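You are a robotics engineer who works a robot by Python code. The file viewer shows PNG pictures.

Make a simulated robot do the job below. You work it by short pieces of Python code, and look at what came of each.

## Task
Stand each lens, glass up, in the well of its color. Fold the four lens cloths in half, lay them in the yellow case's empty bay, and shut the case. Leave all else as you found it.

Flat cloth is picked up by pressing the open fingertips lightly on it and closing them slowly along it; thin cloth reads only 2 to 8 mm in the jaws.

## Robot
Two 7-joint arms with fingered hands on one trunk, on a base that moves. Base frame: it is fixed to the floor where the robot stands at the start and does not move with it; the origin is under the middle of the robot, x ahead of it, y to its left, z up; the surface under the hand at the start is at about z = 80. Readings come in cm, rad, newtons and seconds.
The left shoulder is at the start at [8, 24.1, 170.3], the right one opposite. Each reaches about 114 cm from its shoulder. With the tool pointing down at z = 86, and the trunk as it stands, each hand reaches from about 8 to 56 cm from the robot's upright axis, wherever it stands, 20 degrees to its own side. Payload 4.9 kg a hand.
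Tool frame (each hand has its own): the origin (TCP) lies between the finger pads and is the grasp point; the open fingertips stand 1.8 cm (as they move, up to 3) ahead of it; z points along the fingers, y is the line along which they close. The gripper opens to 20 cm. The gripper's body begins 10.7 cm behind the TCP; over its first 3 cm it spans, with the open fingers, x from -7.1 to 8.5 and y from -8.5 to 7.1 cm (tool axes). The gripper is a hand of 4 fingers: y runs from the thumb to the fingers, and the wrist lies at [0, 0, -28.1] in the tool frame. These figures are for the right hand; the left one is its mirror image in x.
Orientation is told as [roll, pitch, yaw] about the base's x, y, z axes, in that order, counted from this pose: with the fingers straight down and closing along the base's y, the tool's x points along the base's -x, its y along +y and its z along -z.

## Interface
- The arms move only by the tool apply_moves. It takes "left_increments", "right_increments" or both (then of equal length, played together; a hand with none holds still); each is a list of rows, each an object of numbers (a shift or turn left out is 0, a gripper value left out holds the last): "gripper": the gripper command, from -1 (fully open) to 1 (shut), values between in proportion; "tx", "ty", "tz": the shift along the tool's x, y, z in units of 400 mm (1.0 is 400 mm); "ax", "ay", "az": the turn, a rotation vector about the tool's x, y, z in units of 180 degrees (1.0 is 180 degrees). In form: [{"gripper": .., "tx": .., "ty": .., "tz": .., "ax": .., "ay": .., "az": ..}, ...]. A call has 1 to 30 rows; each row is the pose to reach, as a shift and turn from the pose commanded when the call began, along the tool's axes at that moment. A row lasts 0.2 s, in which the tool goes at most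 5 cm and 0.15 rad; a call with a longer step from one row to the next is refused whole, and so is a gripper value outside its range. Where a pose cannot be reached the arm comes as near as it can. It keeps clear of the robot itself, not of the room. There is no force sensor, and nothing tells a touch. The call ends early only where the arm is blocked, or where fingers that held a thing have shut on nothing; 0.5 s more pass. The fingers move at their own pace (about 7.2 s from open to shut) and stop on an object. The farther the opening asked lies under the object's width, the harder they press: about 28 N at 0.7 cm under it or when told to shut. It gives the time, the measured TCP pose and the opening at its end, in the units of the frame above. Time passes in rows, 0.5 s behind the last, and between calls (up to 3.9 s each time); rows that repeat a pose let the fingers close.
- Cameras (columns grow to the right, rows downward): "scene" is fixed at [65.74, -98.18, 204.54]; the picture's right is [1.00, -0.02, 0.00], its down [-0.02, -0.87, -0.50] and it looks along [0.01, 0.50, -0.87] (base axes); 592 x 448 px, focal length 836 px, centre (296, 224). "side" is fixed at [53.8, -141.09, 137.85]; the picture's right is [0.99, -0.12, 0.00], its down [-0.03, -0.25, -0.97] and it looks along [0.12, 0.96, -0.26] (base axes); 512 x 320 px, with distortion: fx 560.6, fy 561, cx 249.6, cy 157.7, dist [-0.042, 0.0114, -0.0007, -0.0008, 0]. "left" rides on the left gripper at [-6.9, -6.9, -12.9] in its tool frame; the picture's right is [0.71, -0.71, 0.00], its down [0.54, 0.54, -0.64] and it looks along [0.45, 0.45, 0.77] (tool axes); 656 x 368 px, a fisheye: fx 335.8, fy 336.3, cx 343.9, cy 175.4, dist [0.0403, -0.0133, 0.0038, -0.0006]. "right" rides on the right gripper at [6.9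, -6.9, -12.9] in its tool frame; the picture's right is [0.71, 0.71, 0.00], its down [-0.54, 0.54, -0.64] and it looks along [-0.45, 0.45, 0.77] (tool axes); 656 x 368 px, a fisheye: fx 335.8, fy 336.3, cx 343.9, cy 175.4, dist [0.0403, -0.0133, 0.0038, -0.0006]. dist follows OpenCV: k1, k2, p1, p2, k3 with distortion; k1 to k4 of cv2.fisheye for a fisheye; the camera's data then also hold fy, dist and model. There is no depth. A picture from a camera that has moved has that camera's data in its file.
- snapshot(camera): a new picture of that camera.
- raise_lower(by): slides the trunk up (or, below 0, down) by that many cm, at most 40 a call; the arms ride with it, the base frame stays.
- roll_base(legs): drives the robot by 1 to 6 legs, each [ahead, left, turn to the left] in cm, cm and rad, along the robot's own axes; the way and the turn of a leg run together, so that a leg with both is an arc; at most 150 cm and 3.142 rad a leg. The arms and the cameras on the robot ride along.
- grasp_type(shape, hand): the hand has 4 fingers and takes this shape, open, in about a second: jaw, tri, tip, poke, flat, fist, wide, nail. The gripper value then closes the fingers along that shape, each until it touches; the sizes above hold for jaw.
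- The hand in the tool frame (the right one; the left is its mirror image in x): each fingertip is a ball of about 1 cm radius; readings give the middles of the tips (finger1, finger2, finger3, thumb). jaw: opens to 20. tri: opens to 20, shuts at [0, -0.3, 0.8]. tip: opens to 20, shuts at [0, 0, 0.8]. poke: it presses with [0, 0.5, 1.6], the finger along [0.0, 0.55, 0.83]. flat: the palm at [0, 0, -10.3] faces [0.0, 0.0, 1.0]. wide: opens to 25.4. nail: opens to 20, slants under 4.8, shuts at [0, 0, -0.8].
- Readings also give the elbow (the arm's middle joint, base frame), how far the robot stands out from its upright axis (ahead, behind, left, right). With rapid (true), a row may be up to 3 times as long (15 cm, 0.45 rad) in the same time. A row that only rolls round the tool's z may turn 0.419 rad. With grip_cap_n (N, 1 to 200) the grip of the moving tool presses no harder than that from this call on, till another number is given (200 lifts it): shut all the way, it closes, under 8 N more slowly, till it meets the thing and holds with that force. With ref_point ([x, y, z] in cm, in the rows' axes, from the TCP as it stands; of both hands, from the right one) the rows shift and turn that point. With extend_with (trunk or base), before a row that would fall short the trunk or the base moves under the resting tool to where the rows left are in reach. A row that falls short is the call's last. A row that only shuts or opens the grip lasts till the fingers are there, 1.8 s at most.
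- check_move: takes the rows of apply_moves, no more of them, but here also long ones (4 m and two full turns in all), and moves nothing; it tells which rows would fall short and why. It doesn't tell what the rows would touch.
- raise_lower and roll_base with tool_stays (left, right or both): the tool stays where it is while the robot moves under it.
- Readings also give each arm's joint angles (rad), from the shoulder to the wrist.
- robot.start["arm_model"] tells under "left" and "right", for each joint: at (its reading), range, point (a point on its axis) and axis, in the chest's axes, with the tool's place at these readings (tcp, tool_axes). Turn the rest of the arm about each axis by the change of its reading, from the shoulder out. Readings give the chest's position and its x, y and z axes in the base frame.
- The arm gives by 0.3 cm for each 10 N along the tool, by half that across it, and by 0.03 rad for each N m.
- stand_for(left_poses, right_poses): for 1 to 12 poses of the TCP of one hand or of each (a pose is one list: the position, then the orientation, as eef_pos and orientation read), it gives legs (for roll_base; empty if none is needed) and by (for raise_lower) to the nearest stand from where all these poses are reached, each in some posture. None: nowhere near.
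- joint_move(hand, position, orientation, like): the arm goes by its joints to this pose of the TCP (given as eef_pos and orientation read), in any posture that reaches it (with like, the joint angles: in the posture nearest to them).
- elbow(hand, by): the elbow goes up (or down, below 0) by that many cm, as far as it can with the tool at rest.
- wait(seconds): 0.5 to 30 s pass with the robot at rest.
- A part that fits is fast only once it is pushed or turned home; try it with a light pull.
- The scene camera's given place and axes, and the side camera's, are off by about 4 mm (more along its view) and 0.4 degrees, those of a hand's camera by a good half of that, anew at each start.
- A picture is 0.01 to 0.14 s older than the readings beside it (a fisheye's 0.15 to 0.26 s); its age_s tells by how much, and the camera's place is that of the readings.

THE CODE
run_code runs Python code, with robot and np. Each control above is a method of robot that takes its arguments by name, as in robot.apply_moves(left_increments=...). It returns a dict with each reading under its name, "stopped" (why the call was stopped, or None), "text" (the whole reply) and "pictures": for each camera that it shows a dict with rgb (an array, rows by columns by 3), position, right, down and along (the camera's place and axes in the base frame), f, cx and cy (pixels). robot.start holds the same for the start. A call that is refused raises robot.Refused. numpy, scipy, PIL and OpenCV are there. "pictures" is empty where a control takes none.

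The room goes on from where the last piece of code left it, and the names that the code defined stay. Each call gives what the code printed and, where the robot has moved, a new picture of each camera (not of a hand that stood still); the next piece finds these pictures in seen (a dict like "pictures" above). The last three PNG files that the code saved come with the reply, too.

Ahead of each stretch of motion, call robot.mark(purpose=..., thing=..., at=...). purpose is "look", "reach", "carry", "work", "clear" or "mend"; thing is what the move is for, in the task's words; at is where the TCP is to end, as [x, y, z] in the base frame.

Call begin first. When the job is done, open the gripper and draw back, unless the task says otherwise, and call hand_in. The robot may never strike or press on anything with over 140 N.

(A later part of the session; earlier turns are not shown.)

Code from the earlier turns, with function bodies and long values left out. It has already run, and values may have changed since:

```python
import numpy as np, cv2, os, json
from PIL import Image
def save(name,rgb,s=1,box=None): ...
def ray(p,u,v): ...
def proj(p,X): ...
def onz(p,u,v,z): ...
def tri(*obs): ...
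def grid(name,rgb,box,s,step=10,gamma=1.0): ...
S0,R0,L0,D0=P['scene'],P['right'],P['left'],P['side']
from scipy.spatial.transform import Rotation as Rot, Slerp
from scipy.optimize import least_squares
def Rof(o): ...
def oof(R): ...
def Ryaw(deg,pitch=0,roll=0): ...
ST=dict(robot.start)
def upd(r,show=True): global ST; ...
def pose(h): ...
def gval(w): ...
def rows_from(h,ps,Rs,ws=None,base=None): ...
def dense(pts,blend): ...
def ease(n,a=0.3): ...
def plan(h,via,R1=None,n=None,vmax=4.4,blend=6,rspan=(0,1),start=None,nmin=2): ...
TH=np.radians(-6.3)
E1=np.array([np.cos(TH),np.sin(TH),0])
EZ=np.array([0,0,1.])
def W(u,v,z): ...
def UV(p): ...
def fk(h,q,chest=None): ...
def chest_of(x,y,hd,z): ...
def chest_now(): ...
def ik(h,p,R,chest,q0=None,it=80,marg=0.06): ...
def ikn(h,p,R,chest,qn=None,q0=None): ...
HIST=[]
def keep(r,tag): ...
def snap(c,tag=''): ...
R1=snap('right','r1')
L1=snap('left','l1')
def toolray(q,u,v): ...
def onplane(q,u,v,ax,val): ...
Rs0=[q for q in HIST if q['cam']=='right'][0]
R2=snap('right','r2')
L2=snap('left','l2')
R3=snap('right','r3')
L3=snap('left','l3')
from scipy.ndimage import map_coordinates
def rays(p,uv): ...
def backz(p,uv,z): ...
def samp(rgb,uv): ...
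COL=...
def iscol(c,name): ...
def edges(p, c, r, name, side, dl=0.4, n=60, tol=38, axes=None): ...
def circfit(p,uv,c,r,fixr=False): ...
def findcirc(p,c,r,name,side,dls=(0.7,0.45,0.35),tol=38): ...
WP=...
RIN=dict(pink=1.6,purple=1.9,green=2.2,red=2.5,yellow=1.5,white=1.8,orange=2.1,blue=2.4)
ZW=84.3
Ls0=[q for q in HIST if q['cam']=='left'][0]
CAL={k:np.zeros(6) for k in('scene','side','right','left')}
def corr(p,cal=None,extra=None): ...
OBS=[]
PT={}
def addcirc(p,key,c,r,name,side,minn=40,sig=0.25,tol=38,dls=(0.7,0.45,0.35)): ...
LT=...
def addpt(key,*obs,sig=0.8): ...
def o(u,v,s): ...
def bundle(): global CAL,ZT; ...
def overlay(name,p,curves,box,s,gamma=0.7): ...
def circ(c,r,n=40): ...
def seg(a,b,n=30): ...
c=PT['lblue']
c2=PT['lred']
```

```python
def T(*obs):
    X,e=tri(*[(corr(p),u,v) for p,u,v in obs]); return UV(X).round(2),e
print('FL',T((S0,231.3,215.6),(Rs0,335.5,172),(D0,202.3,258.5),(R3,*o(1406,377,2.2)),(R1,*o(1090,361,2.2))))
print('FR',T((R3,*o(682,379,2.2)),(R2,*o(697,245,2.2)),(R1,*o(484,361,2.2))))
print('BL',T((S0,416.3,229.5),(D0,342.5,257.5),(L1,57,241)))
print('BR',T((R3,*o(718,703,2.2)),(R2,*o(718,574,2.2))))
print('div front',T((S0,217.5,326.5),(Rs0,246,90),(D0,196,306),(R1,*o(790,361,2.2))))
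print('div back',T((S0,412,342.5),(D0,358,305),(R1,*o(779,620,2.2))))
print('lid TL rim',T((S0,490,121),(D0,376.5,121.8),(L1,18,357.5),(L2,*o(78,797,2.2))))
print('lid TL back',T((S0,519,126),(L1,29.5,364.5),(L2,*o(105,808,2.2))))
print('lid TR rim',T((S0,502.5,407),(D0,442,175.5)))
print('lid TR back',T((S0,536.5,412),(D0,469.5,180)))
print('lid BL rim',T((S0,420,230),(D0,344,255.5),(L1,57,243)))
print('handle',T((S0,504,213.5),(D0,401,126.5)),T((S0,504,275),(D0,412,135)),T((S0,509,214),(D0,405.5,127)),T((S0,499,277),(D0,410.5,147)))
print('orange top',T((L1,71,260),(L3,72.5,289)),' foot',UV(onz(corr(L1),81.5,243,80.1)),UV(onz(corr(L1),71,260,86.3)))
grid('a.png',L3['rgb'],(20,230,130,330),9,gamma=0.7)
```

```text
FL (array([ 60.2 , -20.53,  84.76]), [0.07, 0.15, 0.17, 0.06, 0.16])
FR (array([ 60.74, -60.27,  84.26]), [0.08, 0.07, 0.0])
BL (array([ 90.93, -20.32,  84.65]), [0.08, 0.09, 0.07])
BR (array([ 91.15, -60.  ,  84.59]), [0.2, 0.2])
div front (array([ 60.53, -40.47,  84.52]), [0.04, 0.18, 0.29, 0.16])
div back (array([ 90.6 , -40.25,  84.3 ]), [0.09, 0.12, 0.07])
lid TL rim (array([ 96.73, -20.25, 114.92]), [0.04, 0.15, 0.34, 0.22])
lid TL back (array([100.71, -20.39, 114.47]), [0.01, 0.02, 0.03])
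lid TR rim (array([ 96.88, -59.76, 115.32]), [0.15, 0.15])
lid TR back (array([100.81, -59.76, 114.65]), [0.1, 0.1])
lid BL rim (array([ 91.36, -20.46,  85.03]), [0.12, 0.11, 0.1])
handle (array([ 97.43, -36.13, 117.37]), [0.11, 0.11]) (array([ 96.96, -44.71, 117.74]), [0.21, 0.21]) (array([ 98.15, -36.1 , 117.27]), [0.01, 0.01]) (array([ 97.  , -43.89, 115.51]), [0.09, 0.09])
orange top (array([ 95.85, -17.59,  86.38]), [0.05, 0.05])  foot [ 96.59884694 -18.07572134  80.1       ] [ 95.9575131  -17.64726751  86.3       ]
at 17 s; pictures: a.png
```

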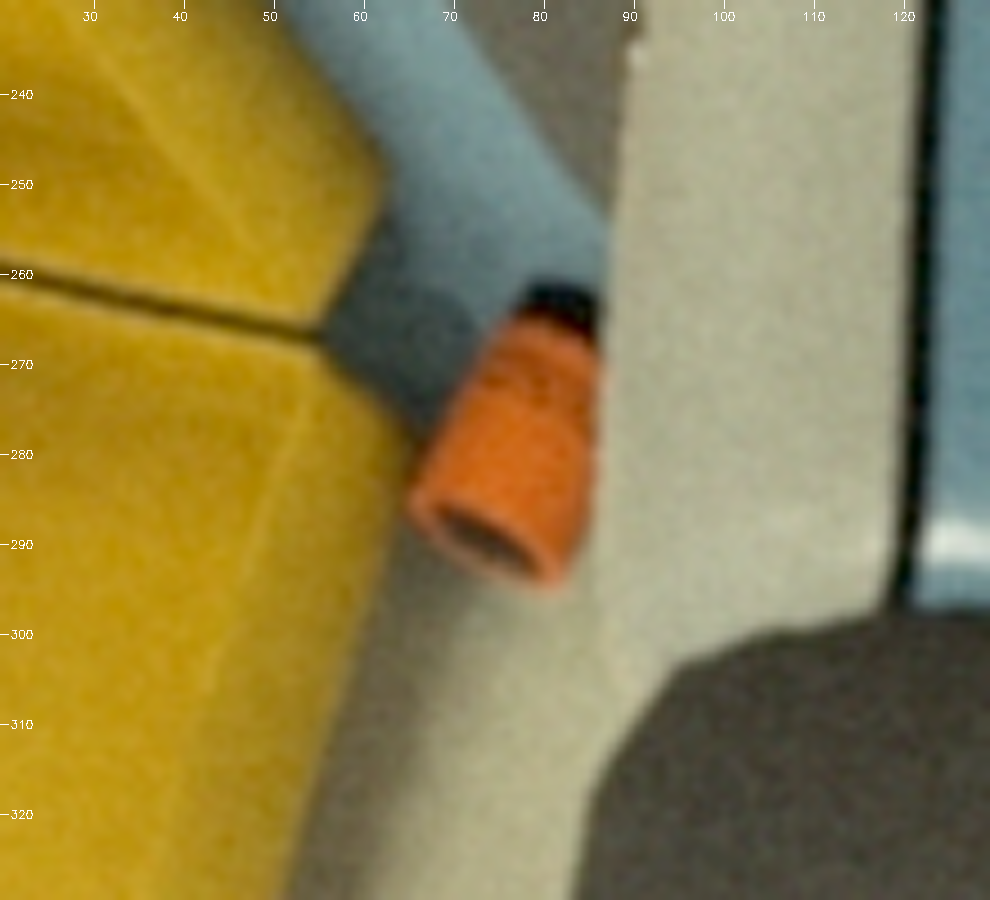

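```python
print('wall',UV(onz(corr(L1),360,107.5,0)),UV(onz(corr(L1),325,107,0)),UV(onz(corr(L2),*o(880,197,2.2),0)))
_fc={}
def finger(rt,thumb=False):
    k=(round(rt,2),thumb)
    if k in _fc: return _fc[k]
    def ch(x):
        a=[x[0],x[0]-x[1],x[0]-(1.1 if thumb else 1.55)*x[1]]; L=[6.4,3.9,3.05] if thumb else [6.4,4.1,2.75]; P_=[np.array([5.5,-10.9])]
        for l,t in zip(L,a): P_.append(P_[-1]+l*np.array([np.sin(t),np.cos(t)]))
        return np.array(P_)
    s=least_squares(lambda x:ch(x)[-1]-[rt,.8],[.4,.7]); _fc[k]=ch(s.x); return _fc[k]
print(finger(4.9).round(2),finger(4.9,True).round(2),finger(3.3).round(2),finger(1.2).round(2))
def handsph(h,w):
    sx=1 if h=='right' else -1; S=[]
    for d,th in(((1,0),0),((0,1),0),((-1,0),0),((0,-1),1)):
        c=finger(w/2+1,bool(th))
        for i in range(3):
            for t in np.linspace(0,1,6 if i==0 else 4)[1:]:
                r_,z=c[i]*(1-t)+c[i+1]*t; S.append([d[0]*r_,d[1]*r_,z,(1.0 if(i==2 and t>.5) else 1.2)])
        S.append([d[0]*4.9,d[1]*4.9,-12.4,2.3])
    S+=[[0,0,-14.5,4.8],[sx*7.4,-7.4,-13.7,2.1],[sx*5.7,-5.7,-14.5,1.5],[0,0,-19.5,3.6],[0,0,-23.5,4.6],[0,0,-28.1,5]]
    return np.array(S)
def sdbox(P_,lo,hi):
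    c=(np.array(lo)+hi)/2;e=(np.array(hi)-lo)/2; q=np.abs(P_-c)-e
    return np.linalg.norm(np.maximum(q,0),axis=1)+np.minimum(q.max(1),0)
HU,HZ=91.15,84.6; LID=np.radians(100.4); UWALL=103.3
def envd(X,lid=None,lenses=(),table=True):
    U=UV(X); D={}
    D['wall']=UWALL-U[:,0]
    if table: D['table']=U[:,2]-80.05
    D['case']=np.min([sdbox(U,[60.3,-60.1,80],[60.9,-20.4,84.55]),sdbox(U,[90.4,-60.1,80],[91,-20.4,84.55]),sdbox(U,[60.3,-60.1,80],[91,-59.5,84.55]),sdbox(U,[60.3,-21,80],[91,-20.4,84.55]),sdbox(U,[60.3,-40.7,80],[91,-40.1,84.55]),sdbox(U,[60.3,-60,80],[91,-40.4,83.45])],0)
    a=LID if lid is None else lid
    es=np.array([-np.cos(a),np.sin(a)]); en=np.array([np.sin(a),np.cos(a)]); d=U[:,[0,2]]-[HU,HZ]
    Lc=np.stack([d@es,U[:,1],d@en],1)
    D['lid']=np.min([sdbox(Lc,[0,-60.1,3.5],[31,-20.3,4.05]),sdbox(Lc,[0,-60.1,0],[.6,-20.3,4]),sdbox(Lc,[30.4,-60.1,0],[31,-20.3,4]),sdbox(Lc,[0,-60.1,0],[31,-59.4,4]),sdbox(Lc,[0,-20.95,0],[31,-20.3,4]),sdbox(Lc,[31,-44.8,0],[33.6,-35.8,1.1])],0)
    for n,(c,r_) in dict(lenses).items():
        q=np.stack([np.linalg.norm(X[:,:2]-c[:2],axis=1)-r_,X[:,2]-c[2]],1)
        D[n]=np.linalg.norm(np.maximum(q,0),axis=1)+np.minimum(q.max(1),0)
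    return D
def clear(h,p,R,w,**k):
    S=handsph(h,w); X=S[:,:3]@R.T+p
    return {n:round(float((d-S[:,3]).min()),2) for n,d in envd(X,**k).items()}
RL=dict(yellow=1.44,pink=1.59,white=1.73,purple=1.88,orange=2.03,green=2.17,blue=2.32,red=2.48)
def Rlean(yaw,lean,dirdeg):
    # hand body leans by `lean` toward table direction dirdeg (0=+u, 90=+v); yaw in table frame
    d=np.radians(dirdeg)+TH; ax=np.cross(EZ,[np.cos(d),np.sin(d),0])
    return Rot.from_rotvec(ax*np.radians(lean)).as_matrix()@Ryaw(yaw+np.degrees(TH))
for n in('blue','red'):
    top=PT['l'+n][2]+.4
    for lean in(0,8):
      for yw in(-90,-75,-60,-45,-30,-15,0,15):
        out=[]
        for dz in(0,4,8):
            p=np.array([*PT['w'+n][:2],top-.4+dz]); c=clear('right',p,Rlean(yw,lean,180),2*RL[n]+1.0); out.append((c['lid'],c['case']))
        print(n,lean,yw,out)
```

```text
wall [103.19120476  57.90879535   0.        ] [103.08194109  43.45945943   0.        ] [103.01119603  59.15250858   0.        ]
[[  5.5  -10.9 ]
 [  8.14  -5.07]
 [  6.79  -1.2 ]
 [  4.9    0.8 ]] [[  5.5  -10.9 ]
 [  8.4   -5.2 ]
 [  6.58  -1.75]
 [  4.9    0.8 ]] [[  5.5  -10.9 ]
 [  7.15  -4.72]
 [  5.36  -1.03]
 [  3.3    0.8 ]] [[  5.5  -10.9 ]
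 [  5.42  -4.5 ]
 [  3.27  -1.01]
 [  1.2    0.8 ]]
blue 0 -90 [(0.53, 0.55), (1.82, 4.51), (2.54, 8.51)]
blue 0 -75 [(0.64, 0.59), (2.07, 4.52), (2.8, 8.51)]
blue 0 -60 [(0.91, 0.76), (2.06, 4.58), (2.77, 8.54)]
blue 0 -45 [(-0.24, 1.14), (0.48, 4.71), (1.2, 8.62)]
blue 0 -30 [(0.29, 0.76), (0.38, 4.58), (0.73, 8.54)]
blue 0 -15 [(0.64, 0.59), (2.07, 4.52), (2.14, 8.51)]
blue 0 0 [(0.53, 0.55), (1.82, 4.51), (2.54, 8.51)]
blue 0 15 [(0.64, 0.59), (2.07, 4.52), (2.8, 8.51)]
blue 8 -90 [(0.84, 1.07), (2.73, 4.71), (3.46, 8.63)]
blue 8 -75 [(0.91, 1.07), (2.98, 4.88), (3.7, 8.78)]
blue 8 -60 [(1.16, 1.14), (2.4, 5.03), (3.12, 8.67)]
blue 8 -45 [(0.6, 1.23), (1.32, 4.77), (2.03, 8.5)]
blue 8 -30 [(0.43, 1.14), (0.84, 4.62), (1.38, 8.46)]
blue 8 -15 [(0.91, 1.07), (2.17, 4.62), (2.38, 8.51)]
blue 8 0 [(0.84, 1.07), (2.73, 4.71), (3.46, 8.63)]
blue 8 15 [(0.91, 1.07), (2.98, 4.88), (3.7, 8.78)]
red 0 -90 [(0.56, 0.72), (1.8, 4.71), (2.52, 8.7)]
red 0 -75 [(0.66, 0.75), (2.06, 4.71), (2.78, 8.71)]
red 0 -60 [(0.99, 0.89), (2.8, 4.76), (3.53, 8.73)]
red 0 -45 [(1.49, 1.24), (3.99, 4.88), (4.71, 8.81)]
red 0 -30 [(0.99, 0.89), (2.8, 4.76), (3.53, 8.73)]
red 0 -15 [(0.66, 0.75), (2.06, 4.71), (2.78, 8.71)]
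red 0 0 [(0.56, 0.72), (1.8, 4.71), (2.52, 8.7)]
red 0 15 [(0.66, 0.75), (2.06, 4.71), (2.78, 8.71)]
red 8 -90 [(0.94, 1.25), (2.72, 4.9), (3.44, 8.82)]
red 8 -75 [(1.01, 1.26), (2.97, 4.8), (3.69, 8.7)]
red 8 -60 [(1.23, 1.31), (3.69, 4.79), (4.41, 8.64)]
red 8 -45 [(1.66, 1.41), (4.73, 4.94), (5.45, 8.69)]
red 8 -30 [(1.23, 1.31), (3.69, 5.23), (4.41, 8.86)]
red 8 -15 [(1.01, 1.27), (2.97, 5.07), (3.69, 8.98)]
red 8 0 [(0.94, 1.25), (2.72, 4.9), (3.44, 8.82)]
red 8 15 [(1.01, 1.26), (2.97, 4.8), (3.69, 8.7)]
at 17 s; pictures: none, as the robot has not moved
```

```python
def Rt(yaw): return Ryaw(yaw+np.degrees(TH))
def go(h,via,R1=None,w=None,hold=0,wend=None,show=True,**k):
    cap=k.pop('cap',None)
    ps,Rs=plan(h,via,R1,**k); ws=[w]*len(ps)
    for i in range(hold): ps.append(ps[-1]);Rs.append(Rs[-1]);ws.append(w if wend is None else wend)
    return play(h,ps,Rs,ws,cap=cap,show=show)
def play(h,ps,Rs,ws=None,cap=None,show=True,check=True):
    if ws is None: ws=[None]*len(ps)
    r=None; base=None
    for i in range(0,len(ps),30):
        rows=rows_from(h,ps[i:i+30],Rs[i:i+30],ws[i:i+30]); kw={h+'_increments':rows}
        if check:
            t=robot.check_move(**kw)['text']
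            if not t.startswith('every row'): print(t); raise RuntimeError('reach')
        if cap is not None: kw['grip_cap_n']=cap
        r=upd(robot.apply_moves(**kw),False)
        if r['stopped']: print('STOPPED',r['stopped']); break
    if show: brief(h,ps[-1],Rs[-1])
    return r
def brief(h,p=None,R=None):
    a,Ra=pose(h); s=f"{h} t={ST['time_s']} uv={UV(a).round(2)} rpy={np.degrees(oof(Ra)).round(1)} w={ST[h+'_gripper_width']}"
    if p is not None: s+=f" err={(UV(a-np.array(p))).round(2)} rot={np.degrees(Rot.from_matrix(Ra@R.T).as_rotvec()).round(1)}"
    print(s,'chest z',ST['chest position'][2])
n='blue'; c=PT['l'+n]; g=np.array([c[0],c[1],c[2]-.4])
robot.mark(purpose='reach',thing='blue lens',at=[float(x) for x in g])
go('right',[g+[0,0,4],g],Rt(-66),w=6.4,rspan=(0,.7),n=9)
R4=snap('right','pre_blue')
def lenstop(p,n,guess):
    a=findcirc(corr(p),guess,RL[n]-.45,n,1,dls=(.6,.4,.3))
    return a
a=lenstop(R4,n,c); print(a[0],a[1],len(a[2]),a[3], 'in tool',R4['R'].T@(a[0]-R4['tcp']))
print(R4['tips'])
```

```text
right t=19.3 uv=[ 50.65 -56.03  86.42] rpy=[ -0.2  -0.1 -72.3] w=6.48 err=[-0.06  0.04 -0.03] rot=[-0.2  0.1 -0. ] chest z 158.25
[ 44.12721854 -61.18888292  86.84842797] 1.8612000256751142 60 0.006226135693577221 in tool [ 0.0794884  -0.05205022 -0.42843358]
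[[4.1, 0.04, 0.8], [0.02, 4.1, 0.78], [-4.05, -0.05, 0.79], [-0.12, -4.19, 0.78]]
at 19 s; pictures: scene, right, side
```

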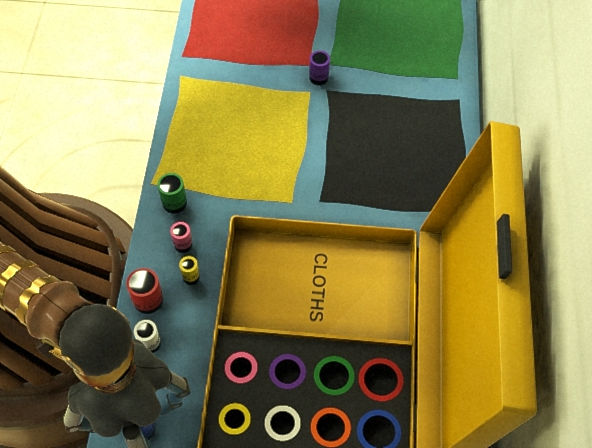

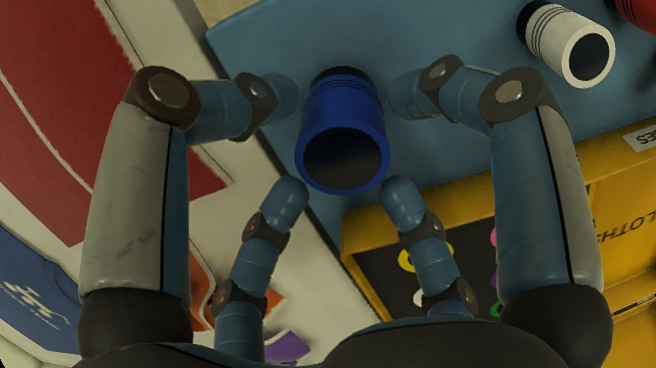

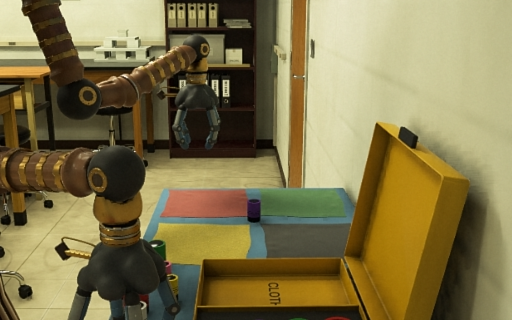

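```python
OBS.append((R4,'lblue',proj(corr(R4),a[0]),0.5))
for n2 in('white',): addcirc(R4,'l'+n2,PT['l'+n2],RL[n2]-.45,n2,1,sig=.4)
def grip(h,w,rows=1,cap=None):
    kw={h+'_increments':[dict(gripper=gval(w))]*rows}
    if cap is not None: kw['grip_cap_n']=cap
    r=upd(robot.apply_moves(**kw),False); brief(h); print(ST[h+'_fingertips'],r['stopped']); return r
grip('right',0,1,cap=15)
R5=snap('right','grip_blue')
a=lenstop(R5,n,c); print(a[0],a[1],len(a[2]),a[3], 'in tool',R5['R'].T@(a[0]-R5['tcp']))
save('a.png',R5['rgb'],4,(230,30,460,260))
```

```text
right t=21.4 uv=[ 50.65 -56.04  86.39] rpy=[ -0.2  -0.1 -72.3] w=4.37 chest z 158.24
[[2.84, -0.03, 0.79], [0.03, 2.9, 0.74], [-3.03, -0.03, 0.77], [0.05, -3.04, 0.63]] None
[ 44.26851122 -61.29445592  86.84842797] 1.8958418750423798 35 0.006061729845230835 in tool [-0.05760341  0.06295084 -0.45850459]
at 21 s; pictures: scene, right, side, a.png
```

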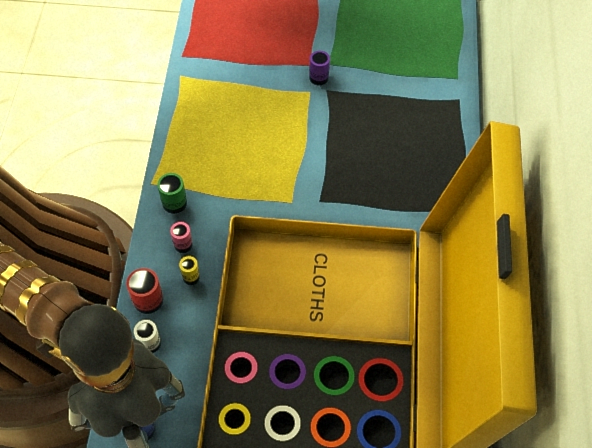

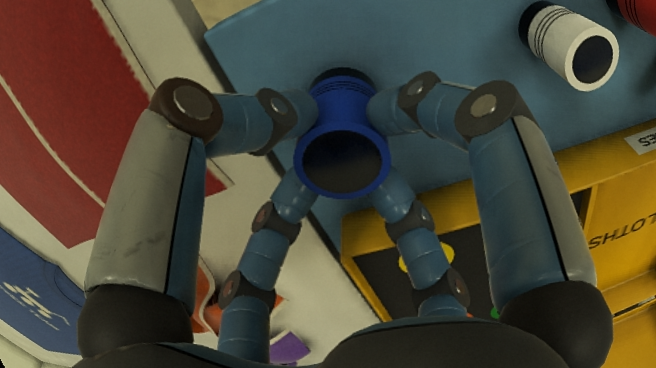

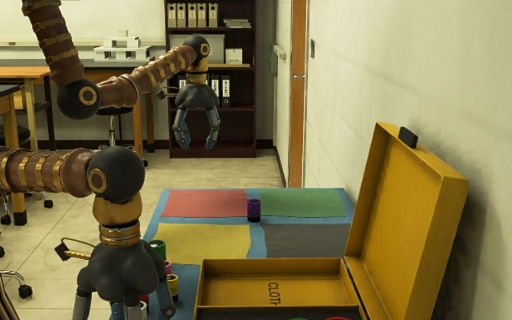

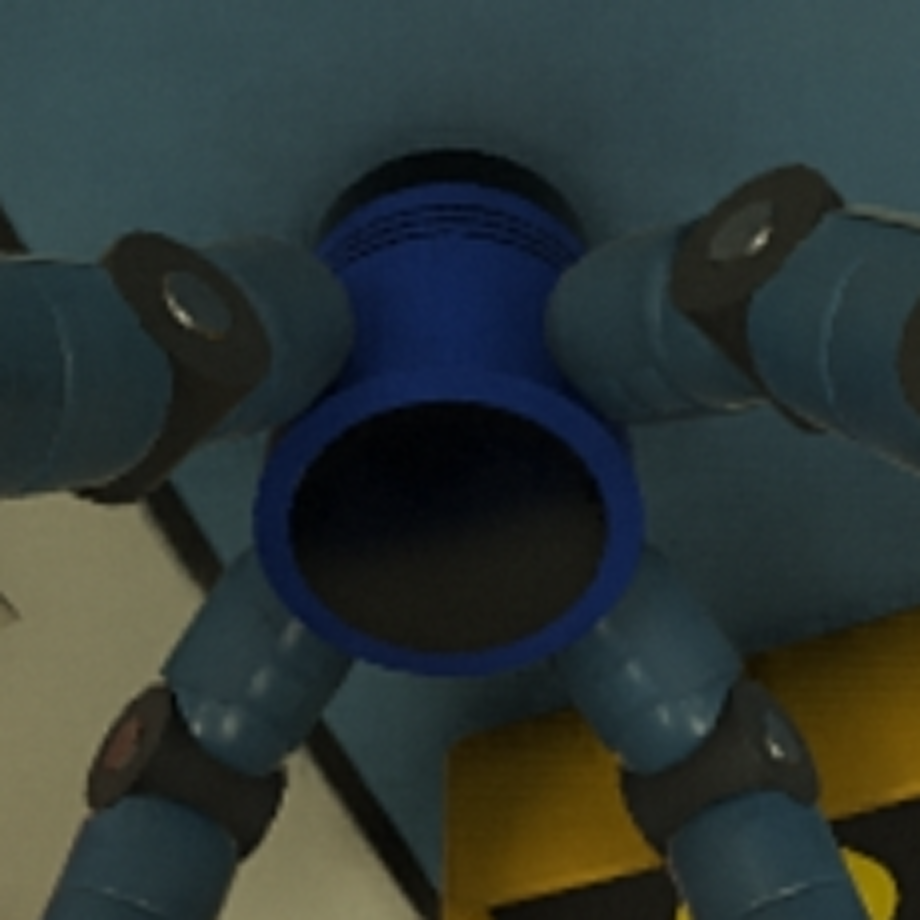

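```python
def iscol(c,name):
    c=np.array(c,float); r=np.array(COL[name],float)
    cs=(c@r)/(np.linalg.norm(c,axis=-1)*np.linalg.norm(r)+1e-9)
    return (cs>(0.985 if name=='white' else 0.95))&(np.linalg.norm(c,axis=-1)>(0.5 if name=='white' else 0.3)*np.linalg.norm(r))
def footarc(p,n,c,zb,half=42,show=False):
    pc=corr(p); c=np.array([c[0],c[1],zb]); d=pc['position'][:2]-c[:2]; a0=np.arctan2(d[1],d[0]); r=RL[n]
    for dl in(.6,.35):
        a=a0+np.radians(np.linspace(-half,half,31)); t=np.linspace(-dl,dl,41)
        X=c+((r+t)[None,:,None]*np.stack([np.cos(a),np.sin(a),0*a],1)[:,None,:]); uv=proj(pc,X.reshape(-1,3)).reshape(len(a),len(t),2)
        pr=samp(p['rgb'],uv); ref=np.array(COL[n],float); ref/=np.linalg.norm(ref); s=pr@ref; out=[]
        for i in range(len(a)):
            m=iscol(pr[i],n)
            if m.sum()<3: continue
            j=np.where(m)[0]; hi=np.percentile(s[i,j],80); j=j[s[i,j]>0.8*hi][-1]; 
            lo=s[i,j:].min(); th=(hi+lo)/2
            if hi-lo<20: continue
            k=j
            while k<len(t)-1 and s[i,k+1]>th: k+=1
            if k>=len(t)-1: continue
            f=(s[i,k]-th)/(s[i,k]-s[i,k+1]); out.append(uv[i,k]*(1-f)+uv[i,k+1]*f)
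        if len(out)<10: return None
        c,rr,res=circfit(pc,np.array(out),c,r,True)
    return c,len(out),res.std()
for zb in(81.0,81.2,81.4):
    print(zb,[ (x[0].round(2),x[1],round(x[2],3)) for x in (footarc(R4,n,c,zb),footarc(R5,n,c,zb),footarc(R3,n,c,zb))])
print([lenstop(p,n,c)[0].round(2) for p in(R4,R5,R3)])
```

```text
81.0 [(array([ 44.48, -61.39,  81.  ]), 31, np.float64(0.009)), (array([ 44.55, -61.43,  81.  ]), 31, np.float64(0.012)), (array([ 44.43, -61.27,  81.  ]), 31, np.float64(0.009))]
81.2 [(array([ 44.41, -61.35,  81.2 ]), 31, np.float64(0.007)), (array([ 44.48, -61.39,  81.2 ]), 31, np.float64(0.01)), (array([ 44.38, -61.27,  81.2 ]), 31, np.float64(0.009))]
81.4 [(array([ 44.33, -61.31,  81.4 ]), 31, np.float64(0.006)), (array([ 44.4 , -61.35,  81.4 ]), 31, np.float64(0.009)), (array([ 44.32, -61.27,  81.4 ]), 31, np.float64(0.009))]
[array([ 44.13, -61.19,  86.85]), array([ 44.27, -61.29,  86.85]), array([ 44.23, -61.27,  86.85])]
at 21 s; pictures: none, as the robot has not moved
```

```python
import io,contextlib
def qbundle():
    with contextlib.redirect_stdout(io.StringIO()) as f: bundle()
    print('\n'.join(l for l in f.getvalue().split('\n') if not l.startswith('t_')))
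qbundle()
c=PT['lblue']; HL={k:PT['l'+k][2]-80.05 for k in LT}
top_t=R5['R'].T@(lenstop(R5,n,c)[0]-R5['tcp']); print('top in tool',top_t)
p0,Ra=pose('right'); dzg=p0[2]-80.05
hov=np.array([*PT['wblue'][:2],PT['wblue'][2]+0.9+dzg])
zc=85.9+dzg
robot.mark(purpose='carry',thing='blue lens',at=[float(hov[0]),float(hov[1]),float(p0[2]+.4)])
go('right',[[p0[0],p0[1],zc+1],hov-3*E1+[0,0,2.0],hov],Rt(-66),blend=[4,2])
R6=snap('right','hov_blue')
save('a.png',R6['rgb'],4,(200,0,490,230))
```

```text
rms 0.34119612058698634 zwell 83.36731138516481 ztable 80.18813873081244
scene [ 0.38  0.18 -0.13] [ 0.24  0.39 -0.15]
side [0.04 0.09 0.57] [-0.02 -0.12 -0.13]
right [ 0.1   0.07 -0.06] [ 0.02 -0.03  0.35]
left [ 0.1  -0.02 -0.07] [-0.01  0.09 -0.02]
lblue [ 44.28 -61.32  86.72] [ 50.74 -56.09  86.72] [0.1  0.1  0.24]
lgreen [ 47.25 -21.71  86.62] [ 49.35 -16.4   86.62] [0.08 0.1  0.23]
lpink [ 49.15 -30.09  85.42] [ 52.16 -24.51  85.42] [0.1  0.14 0.27]
lpurple [73.32  6.04 86.02] [72.21 14.05 86.02] [0.11 0.14 0.28]
lred [ 43.97 -40.22  87.  ] [ 48.12 -35.15  87.  ] [0.08 0.1  0.24]
lwhite [ 44.8  -47.81  85.74] [ 49.77 -42.6   85.74] [0.09 0.09 0.24]
lyellow [ 50.77 -36.2   85.19] [ 54.43 -30.41  85.19] [0.09 0.09 0.24]
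wblue [ 79.76 -63.33  83.37] [ 86.23 -54.19  83.37] [0.14 0.11 0.24]
wgreen [ 73.54 -54.62  83.37] [ 79.09 -46.22  83.37] [0.12 0.1  0.24]
worange [ 72.7  -62.58  83.37] [ 79.13 -54.22  83.37] [0.13 0.11 0.24]
wpink [ 59.39 -53.1   83.37] [ 64.86 -46.26  83.37] [0.1  0.09 0.24]
wpurple [ 66.46 -53.86  83.37] [ 71.97 -46.24  83.37] [0.11 0.1  0.24]
wred [ 80.6  -55.37  83.37] [ 86.19 -46.19  83.37] [0.13 0.11 0.24]
wwhite [ 65.63 -61.82  83.37] [ 72.02 -54.24  83.37] [0.12 0.1  0.24]
wyellow [ 58.56 -61.07  83.37] [ 64.91 -54.27  83.37] [0.11 0.1  0.24]

top in tool [-0.15137945  0.12979231 -0.32991313]
right t=24.3 uv=[ 86.22 -54.22  90.75] rpy=[ -0.1   0.3 -72.3] w=4.37 err=[-0.01 -0.03  0.14] rot=[ 0.2  0.2 -0. ] chest z 158.28
at 24 s; pictures: scene, right, side, a.png
```

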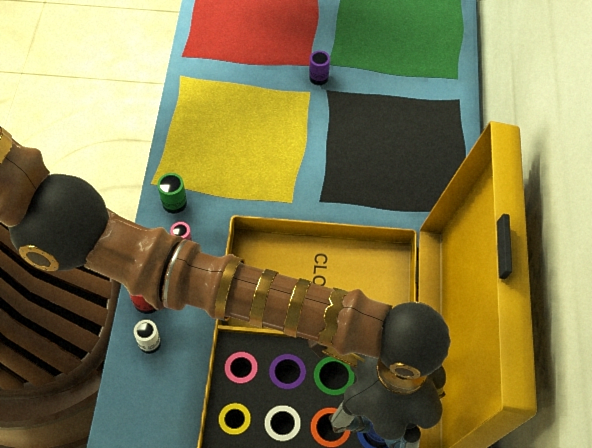

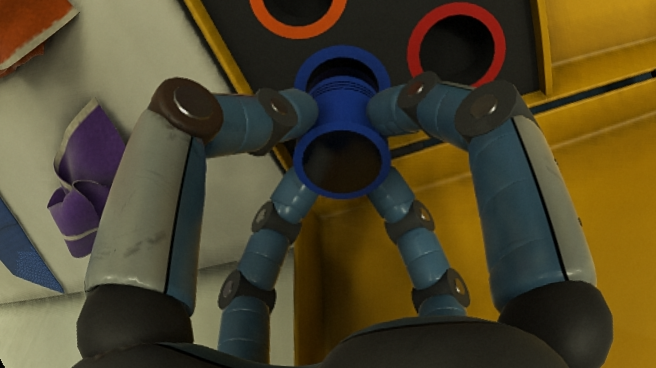

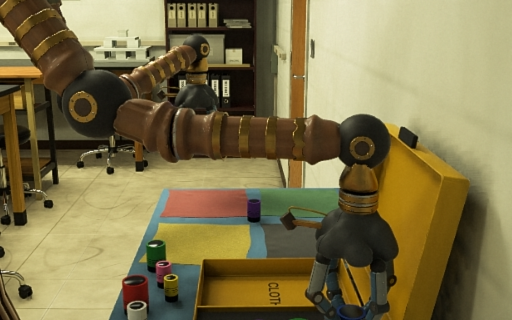

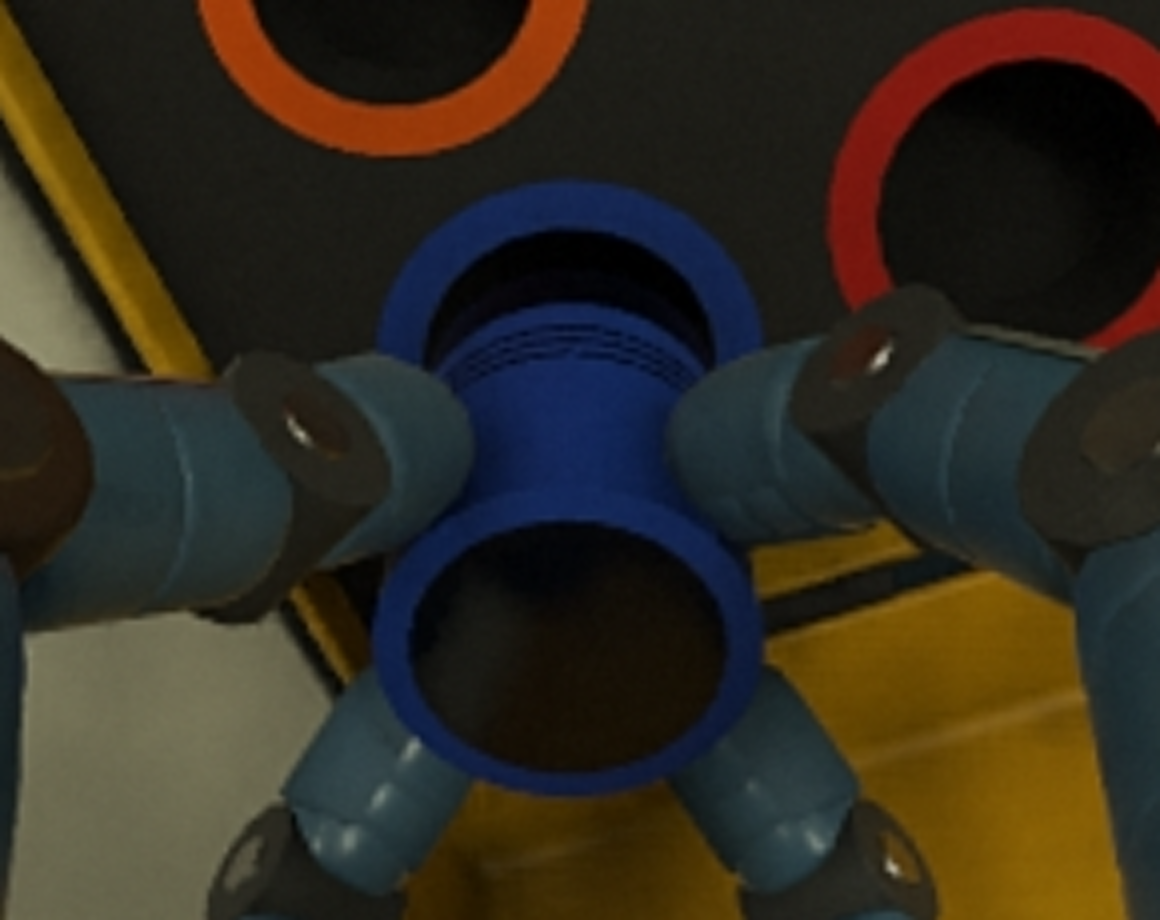

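```python
ROUT={k:RIN[k]+.0 for k in RIN}
RH=dict(yellow=1.5,pink=1.65,white=1.8,purple=1.95,orange=2.1,green=2.25,blue=2.4,red=2.55)
def arcfit(p,c,r,n,side,half=70,fix=True):
    pc=corr(p); c=np.array(c,float); d=pc['position'][:2]-c[:2]; a0=np.arctan2(d[1],d[0])
    for dl in(.45,.3):
        uv=edges(pc,c,r,n,side,dl,n=120)
        if len(uv)<8: return None
        X=backz(pc,uv,c[2])[:,:2]-c[:2]; an=np.abs((np.arctan2(X[:,1],X[:,0])-a0+np.pi)%(2*np.pi)-np.pi)
        uv=uv[an<np.radians(half)]
        if len(uv)<8: return None
        c,rr,res=circfit(pc,uv,c,r,fix)
    return c,rr,len(uv),res.std()
def hovercheck(p,n,ztop_t,show=True):
    tcp,R=p['tcp'],p['R']; g=tcp+R@np.array([0,0,ztop_t])
    a=lenstop(p,n,g); top=a[0]; H=PT['l'+n][2]-80.05
    b=footarc(p,n,top,top[2]-H+1.4)
    w=PT['w'+n]; ro=arcfit(p,w,RH[n]+.8,n,-1,75); ri=arcfit(p,w,RH[n],n,1,55)
    print('top',UV(top).round(2),'r',round(a[1],3),len(a[2]),'| arc',UV(b[0]).round(2),b[1],round(b[2],3))
    print('ring out',UV(ro[0]).round(2),ro[2],round(ro[3],3),'ring in',None if ri is None else UV(ri[0]).round(2),'map',UV(w).round(2))
    for m in WP:
        if m!=n:
            e=findcirc(corr(p),PT['w'+m],RH[m],m,1,dls=(.45,.3)) if np.linalg.norm(PT['w'+m]-w)<12 and m not in PLACED else None
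            if e and len(e[2])>24: print('  ',m,UV(e[0]-PT['w'+m]).round(2),round(e[1]-RH[m],3),len(e[2]))
    foot=b[0]+(b[0]-top)*1.4/(H-1.4)
    return top,foot,ro[0]
PLACED=[]
top,foot,ring=hovercheck(R6,'blue',top_t[2]); print(UV(foot-ring),ST['right_fingertips'])
print('glass r earlier',[lenstop(p,'blue',PT['lblue'])[1] for p in(R4,R5)])
```

```text
top [ 86.39 -54.31  91.08] r 1.913 60 | arc [ 86.4  -54.26  85.81] 31 0.01
ring out [ 86.23 -54.2   83.37] 50 0.012 ring in [ 86.24 -54.2   83.37] map [ 86.23 -54.19  83.37]
   red [0.04 0.01 0.  ] 0.036 46
   orange [ 0.01 -0.03  0.  ] 0.035 25
[ 0.17462136 -0.0541041   1.04356523] [[2.84, -0.03, 0.79], [0.03, 2.9, 0.74], [-3.03, -0.03, 0.77], [0.05, -3.04, 0.63]]
glass r earlier [np.float64(1.8832492805958696), np.float64(1.9169414675761183)]
at 24 s; pictures: none, as the robot has not moved
```

```python
RG={'blue':1.883}
def top3d(p,n,guess):
    pc=corr(p); a=lenstop(p,n,guess); o_=pc['position']; s=RG[n]/a[1]
    return o_+(a[0]-o_)*s
p0,Ra=pose('right'); tgt=p0+W(-.08,.03,0); tgt[2]=86.7
robot.mark(purpose='carry',thing='blue lens',at=[float(x) for x in tgt])
go('right',[[tgt[0],tgt[1],p0[2]-.6],tgt],Rt(-66),n=8,blend=.4)
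R7=snap('right','in_blue'); t=top3d(R7,'blue',R7['tcp']+[0,0,.5]); print(UV(t).round(2),R7['R'].T@(t-R7['tcp']),ST['right_fingertips'])
t=top3d(R6,'blue',R6['tcp']+[0,0,.5]); print(UV(t).round(2),R6['R'].T@(t-R6['tcp']))
```

```text
right t=26.4 uv=[ 86.28 -54.23  87.11] rpy=[  0.1  -0.3 -72.3] w=4.43 err=[ 0.14 -0.04  0.41] rot=[-0.2 -0.2 -0. ] chest z 158.29
[ 86.28 -54.21  87.71] [ 0.01417433  0.00242958 -0.59733411] [[3.0, 0.0, 0.71], [0.03, 2.9, 0.74], [-3.0, -0.02, 0.74], [0.05, -3.04, 0.63]]
[ 86.24 -54.25  91.28] [-0.0403802   0.00516543 -0.52757929]
at 26 s; pictures: scene, right, side
```

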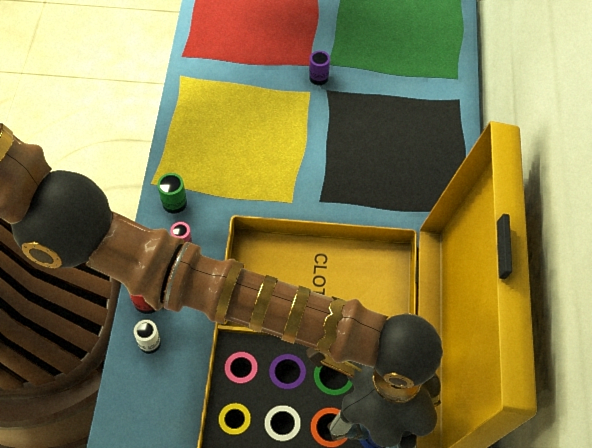

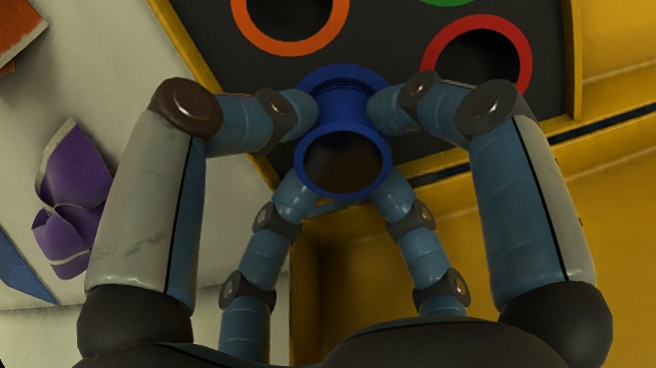

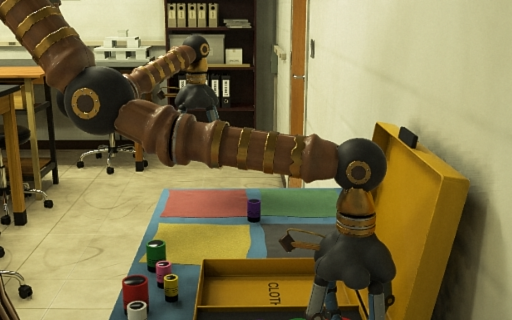

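```python
w=PT['wred']
overlay('a.png',R6,[circ([w[0],w[1],81.0],2.55,30),circ([w[0],w[1],80.4],2.55,60)],(400,0,520,100),9,0.35)
w=PT['worange']
overlay('b.png',R7,[circ([w[0],w[1],81.0],2.1,30)],(220,0,420,130),6,0.35)
print('text C',T((S0,320,253),(Rs0,265,187)),T((S0,315,321),(Rs0,213,149)))
print('bay floor corner',T((S0,236,229.5),(D0,203.5,276)))
```

```text
text C (array([ 75.39, -24.02,  80.91]), [0.14, 0.14]) (array([ 75.58, -36.67,  81.57]), [0.18, 0.18])
bay floor corner (array([ 60.51, -20.73,  80.44]), [0.23, 0.23])
at 26 s; pictures: a.png, b.png
```

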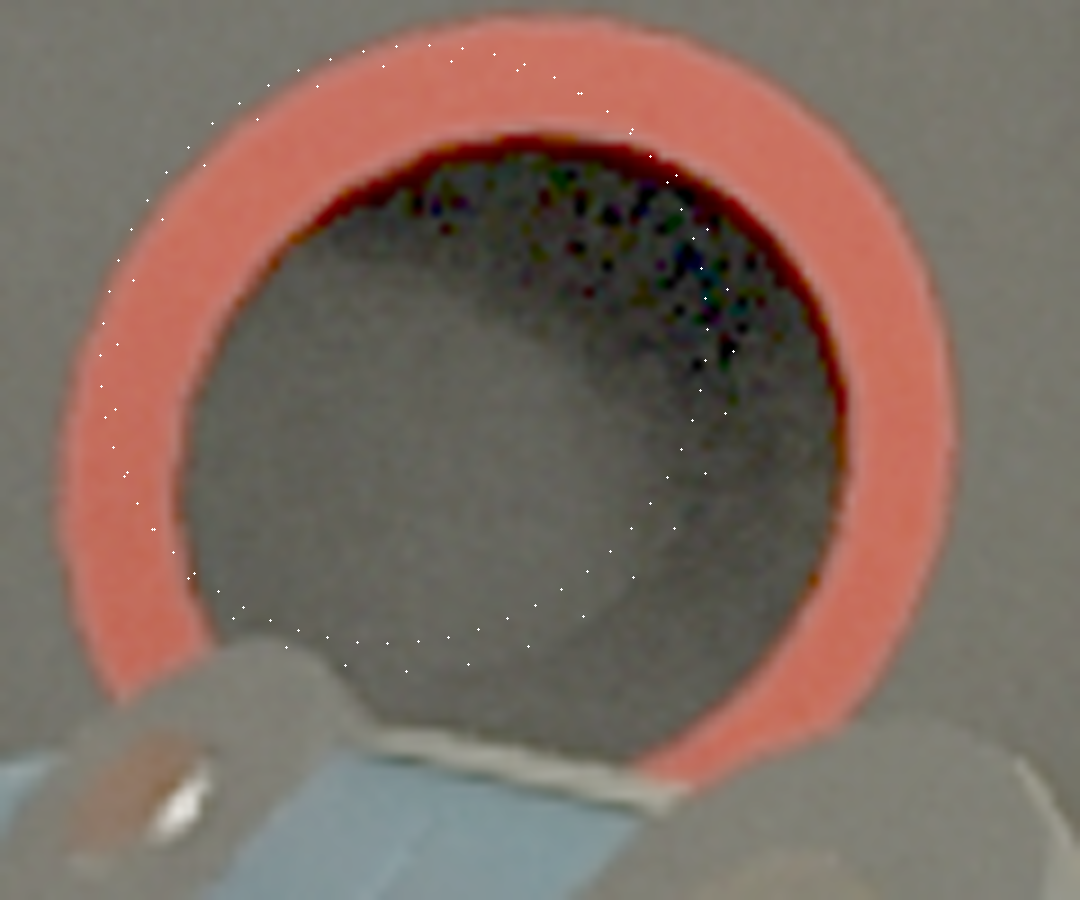

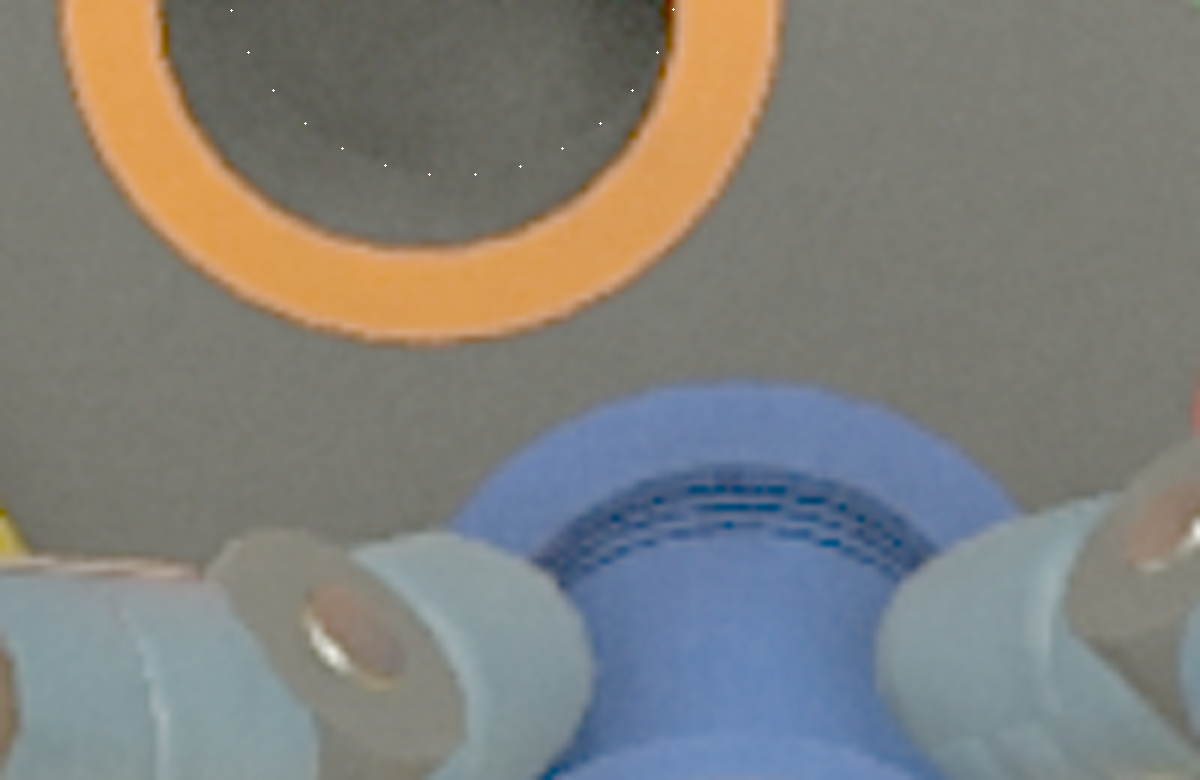

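```python
OR=W(96.1,-17.8,86.3)
res=[]
for lean in(30,35,40,45,50,55,60):
  for dr in(80,90,100,110,120,130):
    for fy in(0,15,30,45,60,75):
        R=Rlean(dr+fy,lean,dr)
        ctr=OR+[0,0,-(0.6+2.6*np.sin(np.radians(lean)))]; p=ctr-R[:,2]*0.8
        c_=clear('right',p,R,6.6)
        # best camera side
        best=max((min(clear('right',p,Rlean(dr+fy+k,lean,dr),6.6).values()),k) for k in(0,90,180,270))
        res.append((best[0],lean,dr,fy,best[1],clear('right',p,Rlean(dr+fy+best[1],lean,dr),6.6)))
res.sort(key=lambda x:-x[0])
for x in res[:25]: print(x)
print()
for lean in(30,35,40,45): print([x for x in res if x[1]==lean][0])
```

```text
(-0.24, 55, 90, 45, 270, {'wall': 0.3, 'table': -0.21, 'case': 1.69, 'lid': -0.24})
(-0.45, 50, 90, 45, 270, {'wall': 0.3, 'table': 0.24, 'case': 1.62, 'lid': -0.45})
(-0.46, 45, 120, 0, 180, {'wall': 1.25, 'table': -0.46, 'case': -0.21, 'lid': -0.44})
(-0.47, 45, 100, 15, 270, {'wall': -0.47, 'table': -0.31, 'case': 0.55, 'lid': 0.0})
(-0.49, 40, 130, 30, 270, {'wall': 1.89, 'table': 0.59, 'case': 1.98, 'lid': -0.49})
(-0.51, 40, 100, 15, 270, {'wall': -0.51, 'table': 0.28, 'case': 0.52, 'lid': -0.06})
(-0.51, 50, 100, 30, 270, {'wall': 0.55, 'table': -0.46, 'case': 0.95, 'lid': -0.51})
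(-0.52, 35, 130, 30, 180, {'wall': 1.45, 'table': 1.02, 'case': 2.26, 'lid': -0.52})
(-0.54, 50, 100, 15, 90, {'wall': -0.43, 'table': -0.54, 'case': 0.61, 'lid': 0.07})
(-0.56, 35, 100, 15, 270, {'wall': -0.56, 'table': 0.78, 'case': 0.52, 'lid': -0.12})
(-0.58, 30, 130, 30, 180, {'wall': 1.09, 'table': 1.49, 'case': 2.41, 'lid': -0.58})
(-0.58, 40, 120, 0, 180, {'wall': 1.09, 'table': 0.16, 'case': -0.14, 'lid': -0.58})
(-0.59, 45, 130, 30, 270, {'wall': 2.39, 'table': 0.08, 'case': 1.82, 'lid': -0.59})
(-0.59, 50, 110, 15, 90, {'wall': 0.87, 'table': -0.54, 'case': 0.11, 'lid': -0.59})
(-0.61, 35, 120, 0, 180, {'wall': 0.89, 'table': 0.69, 'case': -0.1, 'lid': -0.61})
(-0.62, 30, 100, 15, 270, {'wall': -0.62, 'table': 1.27, 'case': 0.53, 'lid': -0.17})
(-0.63, 55, 100, 30, 90, {'wall': 0.55, 'table': -0.63, 'case': 0.97, 'lid': -0.36})
(-0.64, 30, 110, 45, 180, {'wall': 0.16, 'table': 1.83, 'case': 2.43, 'lid': -0.64})
(-0.64, 45, 100, 30, 270, {'wall': 0.53, 'table': 0.08, 'case': 0.94, 'lid': -0.64})
(-0.64, 45, 110, 0, 270, {'wall': 0.06, 'table': -0.46, 'case': 0.35, 'lid': -0.64})
(-0.65, 45, 90, 45, 270, {'wall': 0.3, 'table': 0.66, 'case': 1.57, 'lid': -0.65})
(-0.66, 45, 110, 15, 270, {'wall': 0.8, 'table': -0.31, 'case': 0.15, 'lid': -0.66})
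(-0.67, 30, 120, 0, 180, {'wall': 0.68, 'table': 1.2, 'case': 0.0, 'lid': -0.67})
(-0.68, 30, 120, 30, 180, {'wall': 1.13, 'table': 1.49, 'case': 1.9, 'lid': -0.68})
(-0.68, 60, 90, 45, 270, {'wall': 0.3, 'table': -0.68, 'case': 1.78, 'lid': -0.02})

(-0.58, 30, 130, 30, 180, {'wall': 1.09, 'table': 1.49, 'case': 2.41, 'lid': -0.58})
(-0.52, 35, 130, 30, 180, {'wall': 1.45, 'table': 1.02, 'case': 2.26, 'lid': -0.52})
(-0.49, 40, 130, 30, 270, {'wall': 1.89, 'table': 0.59, 'case': 1.98, 'lid': -0.49})
(-0.46, 45, 120, 0, 180, {'wall': 1.25, 'table': -0.46, 'case': -0.21, 'lid': -0.44})
at 26 s; pictures: none, as the robot has not moved
```

```python
ZF=81.0
LOC={k:(PT['l'+k].copy(),RL[k]) for k in LT}; LOC['orange']=(OR.copy(),RL['orange'])
HL['orange']=6.27
def others(n): return {k:v for k,v in LOC.items() if k!=n}
def setplaced(n):
    PLACED.append(n); LOC[n]=(np.array([*PT['w'+n][:2],ZF+HL[n]]),RL[n])
def yawscan(n,down=0.3):
    for yw in(-75,-66,-55,-45,-35,-25):
        a=clear('right',LOC[n][0]-[0,0,down],Rt(yw),2*RL[n]+1.7,lenses=others(n))
        b=clear('right',np.array([*PT['w'+n][:2],ZF+HL[n]-down-.2]),Rt(yw),2*RL[n]+1.1,lenses=others(n))
        print(n,yw,'pick',min(a.items(),key=lambda x:x[1]),'place',min(b.items(),key=lambda x:x[1]))
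setplaced('blue')
sv=dict(LOC)
for n in('red','white','yellow','pink','green','purple'):
    yawscan(n); LOC[n]=(np.array([*PT['w'+n][:2],ZF+HL[n]]),RL[n])
yawscan('orange')
LOC=sv
```

```text
red -75 pick ('white', 0.23) place ('blue', -0.36)
red -66 pick ('white', 0.39) place ('blue', 0.24)
red -55 pick ('white', 0.9) place ('blue', 1.21)
red -45 pick ('yellow', 1.03) place ('case', 1.5)
red -35 pick ('yellow', 1.38) place ('case', 1.29)
red -25 pick ('yellow', 2.0) place ('blue', 0.54)
white -75 pick ('table', 3.59) place ('case', 0.94)
white -66 pick ('table', 3.59) place ('case', 0.94)
white -55 pick ('table', 3.59) place ('case', 0.94)
white -45 pick ('table', 3.59) place ('case', 0.94)
white -35 pick ('table', 3.59) place ('case', 0.94)
white -25 pick ('table', 3.59) place ('case', 0.94)
yellow -75 pick ('pink', -1.03) place ('white', -0.37)
yellow -66 pick ('pink', -1.1) place ('case', 0.27)
yellow -55 pick ('pink', -0.69) place ('case', 0.39)
yellow -45 pick ('pink', -0.08) place ('case', 0.39)
yellow -35 pick ('pink', 0.79) place ('case', 0.34)
yellow -25 pick ('case', 0.51) place ('case', 0.12)
pink -75 pick ('green', -0.33) place ('case', 0.07)
pink -66 pick ('green', -0.32) place ('case', 0.21)
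pink -55 pick ('green', 0.1) place ('case', 0.49)
pink -45 pick ('green', 0.88) place ('case', 0.62)
pink -35 pick ('green', 1.84) place ('case', 0.4)
pink -25 pick ('case', 2.36) place ('case', 0.23)
green -75 pick ('table', 4.47) place ('red', -1.13)
green -66 pick ('table', 4.47) place ('red', -0.69)
green -55 pick ('table', 4.47) place ('red', 0.38)
green -45 pick ('table', 4.47) place ('red', 1.32)
green -35 pick ('table', 4.47) place ('red', 0.43)
green -25 pick ('table', 4.47) place ('red', -0.55)
purple -75 pick ('table', 3.87) place ('green', -1.07)
purple -66 pick ('table', 3.87) place ('green', -0.32)
purple -55 pick ('table', 3.87) place ('green', 0.71)
purple -45 pick ('table', 3.87) place ('case', 1.22)
purple -35 pick ('table', 3.87) place ('green', 0.75)
purple -25 pick ('table', 3.87) place ('green', -0.19)
orange -75 pick ('lid', -2.46) place ('blue', -1.05)
orange -66 pick ('lid', -2.46) place ('blue', -0.51)
orange -55 pick ('lid', -2.46) place ('blue', 0.54)
orange -45 pick ('lid', -2.46) place ('red', 1.14)
orange -35 pick ('lid', -2.46) place ('blue', 0.59)
orange -25 pick ('lid', -2.46) place ('blue', -0.37)
at 26 s; pictures: none, as the robot has not moved
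```

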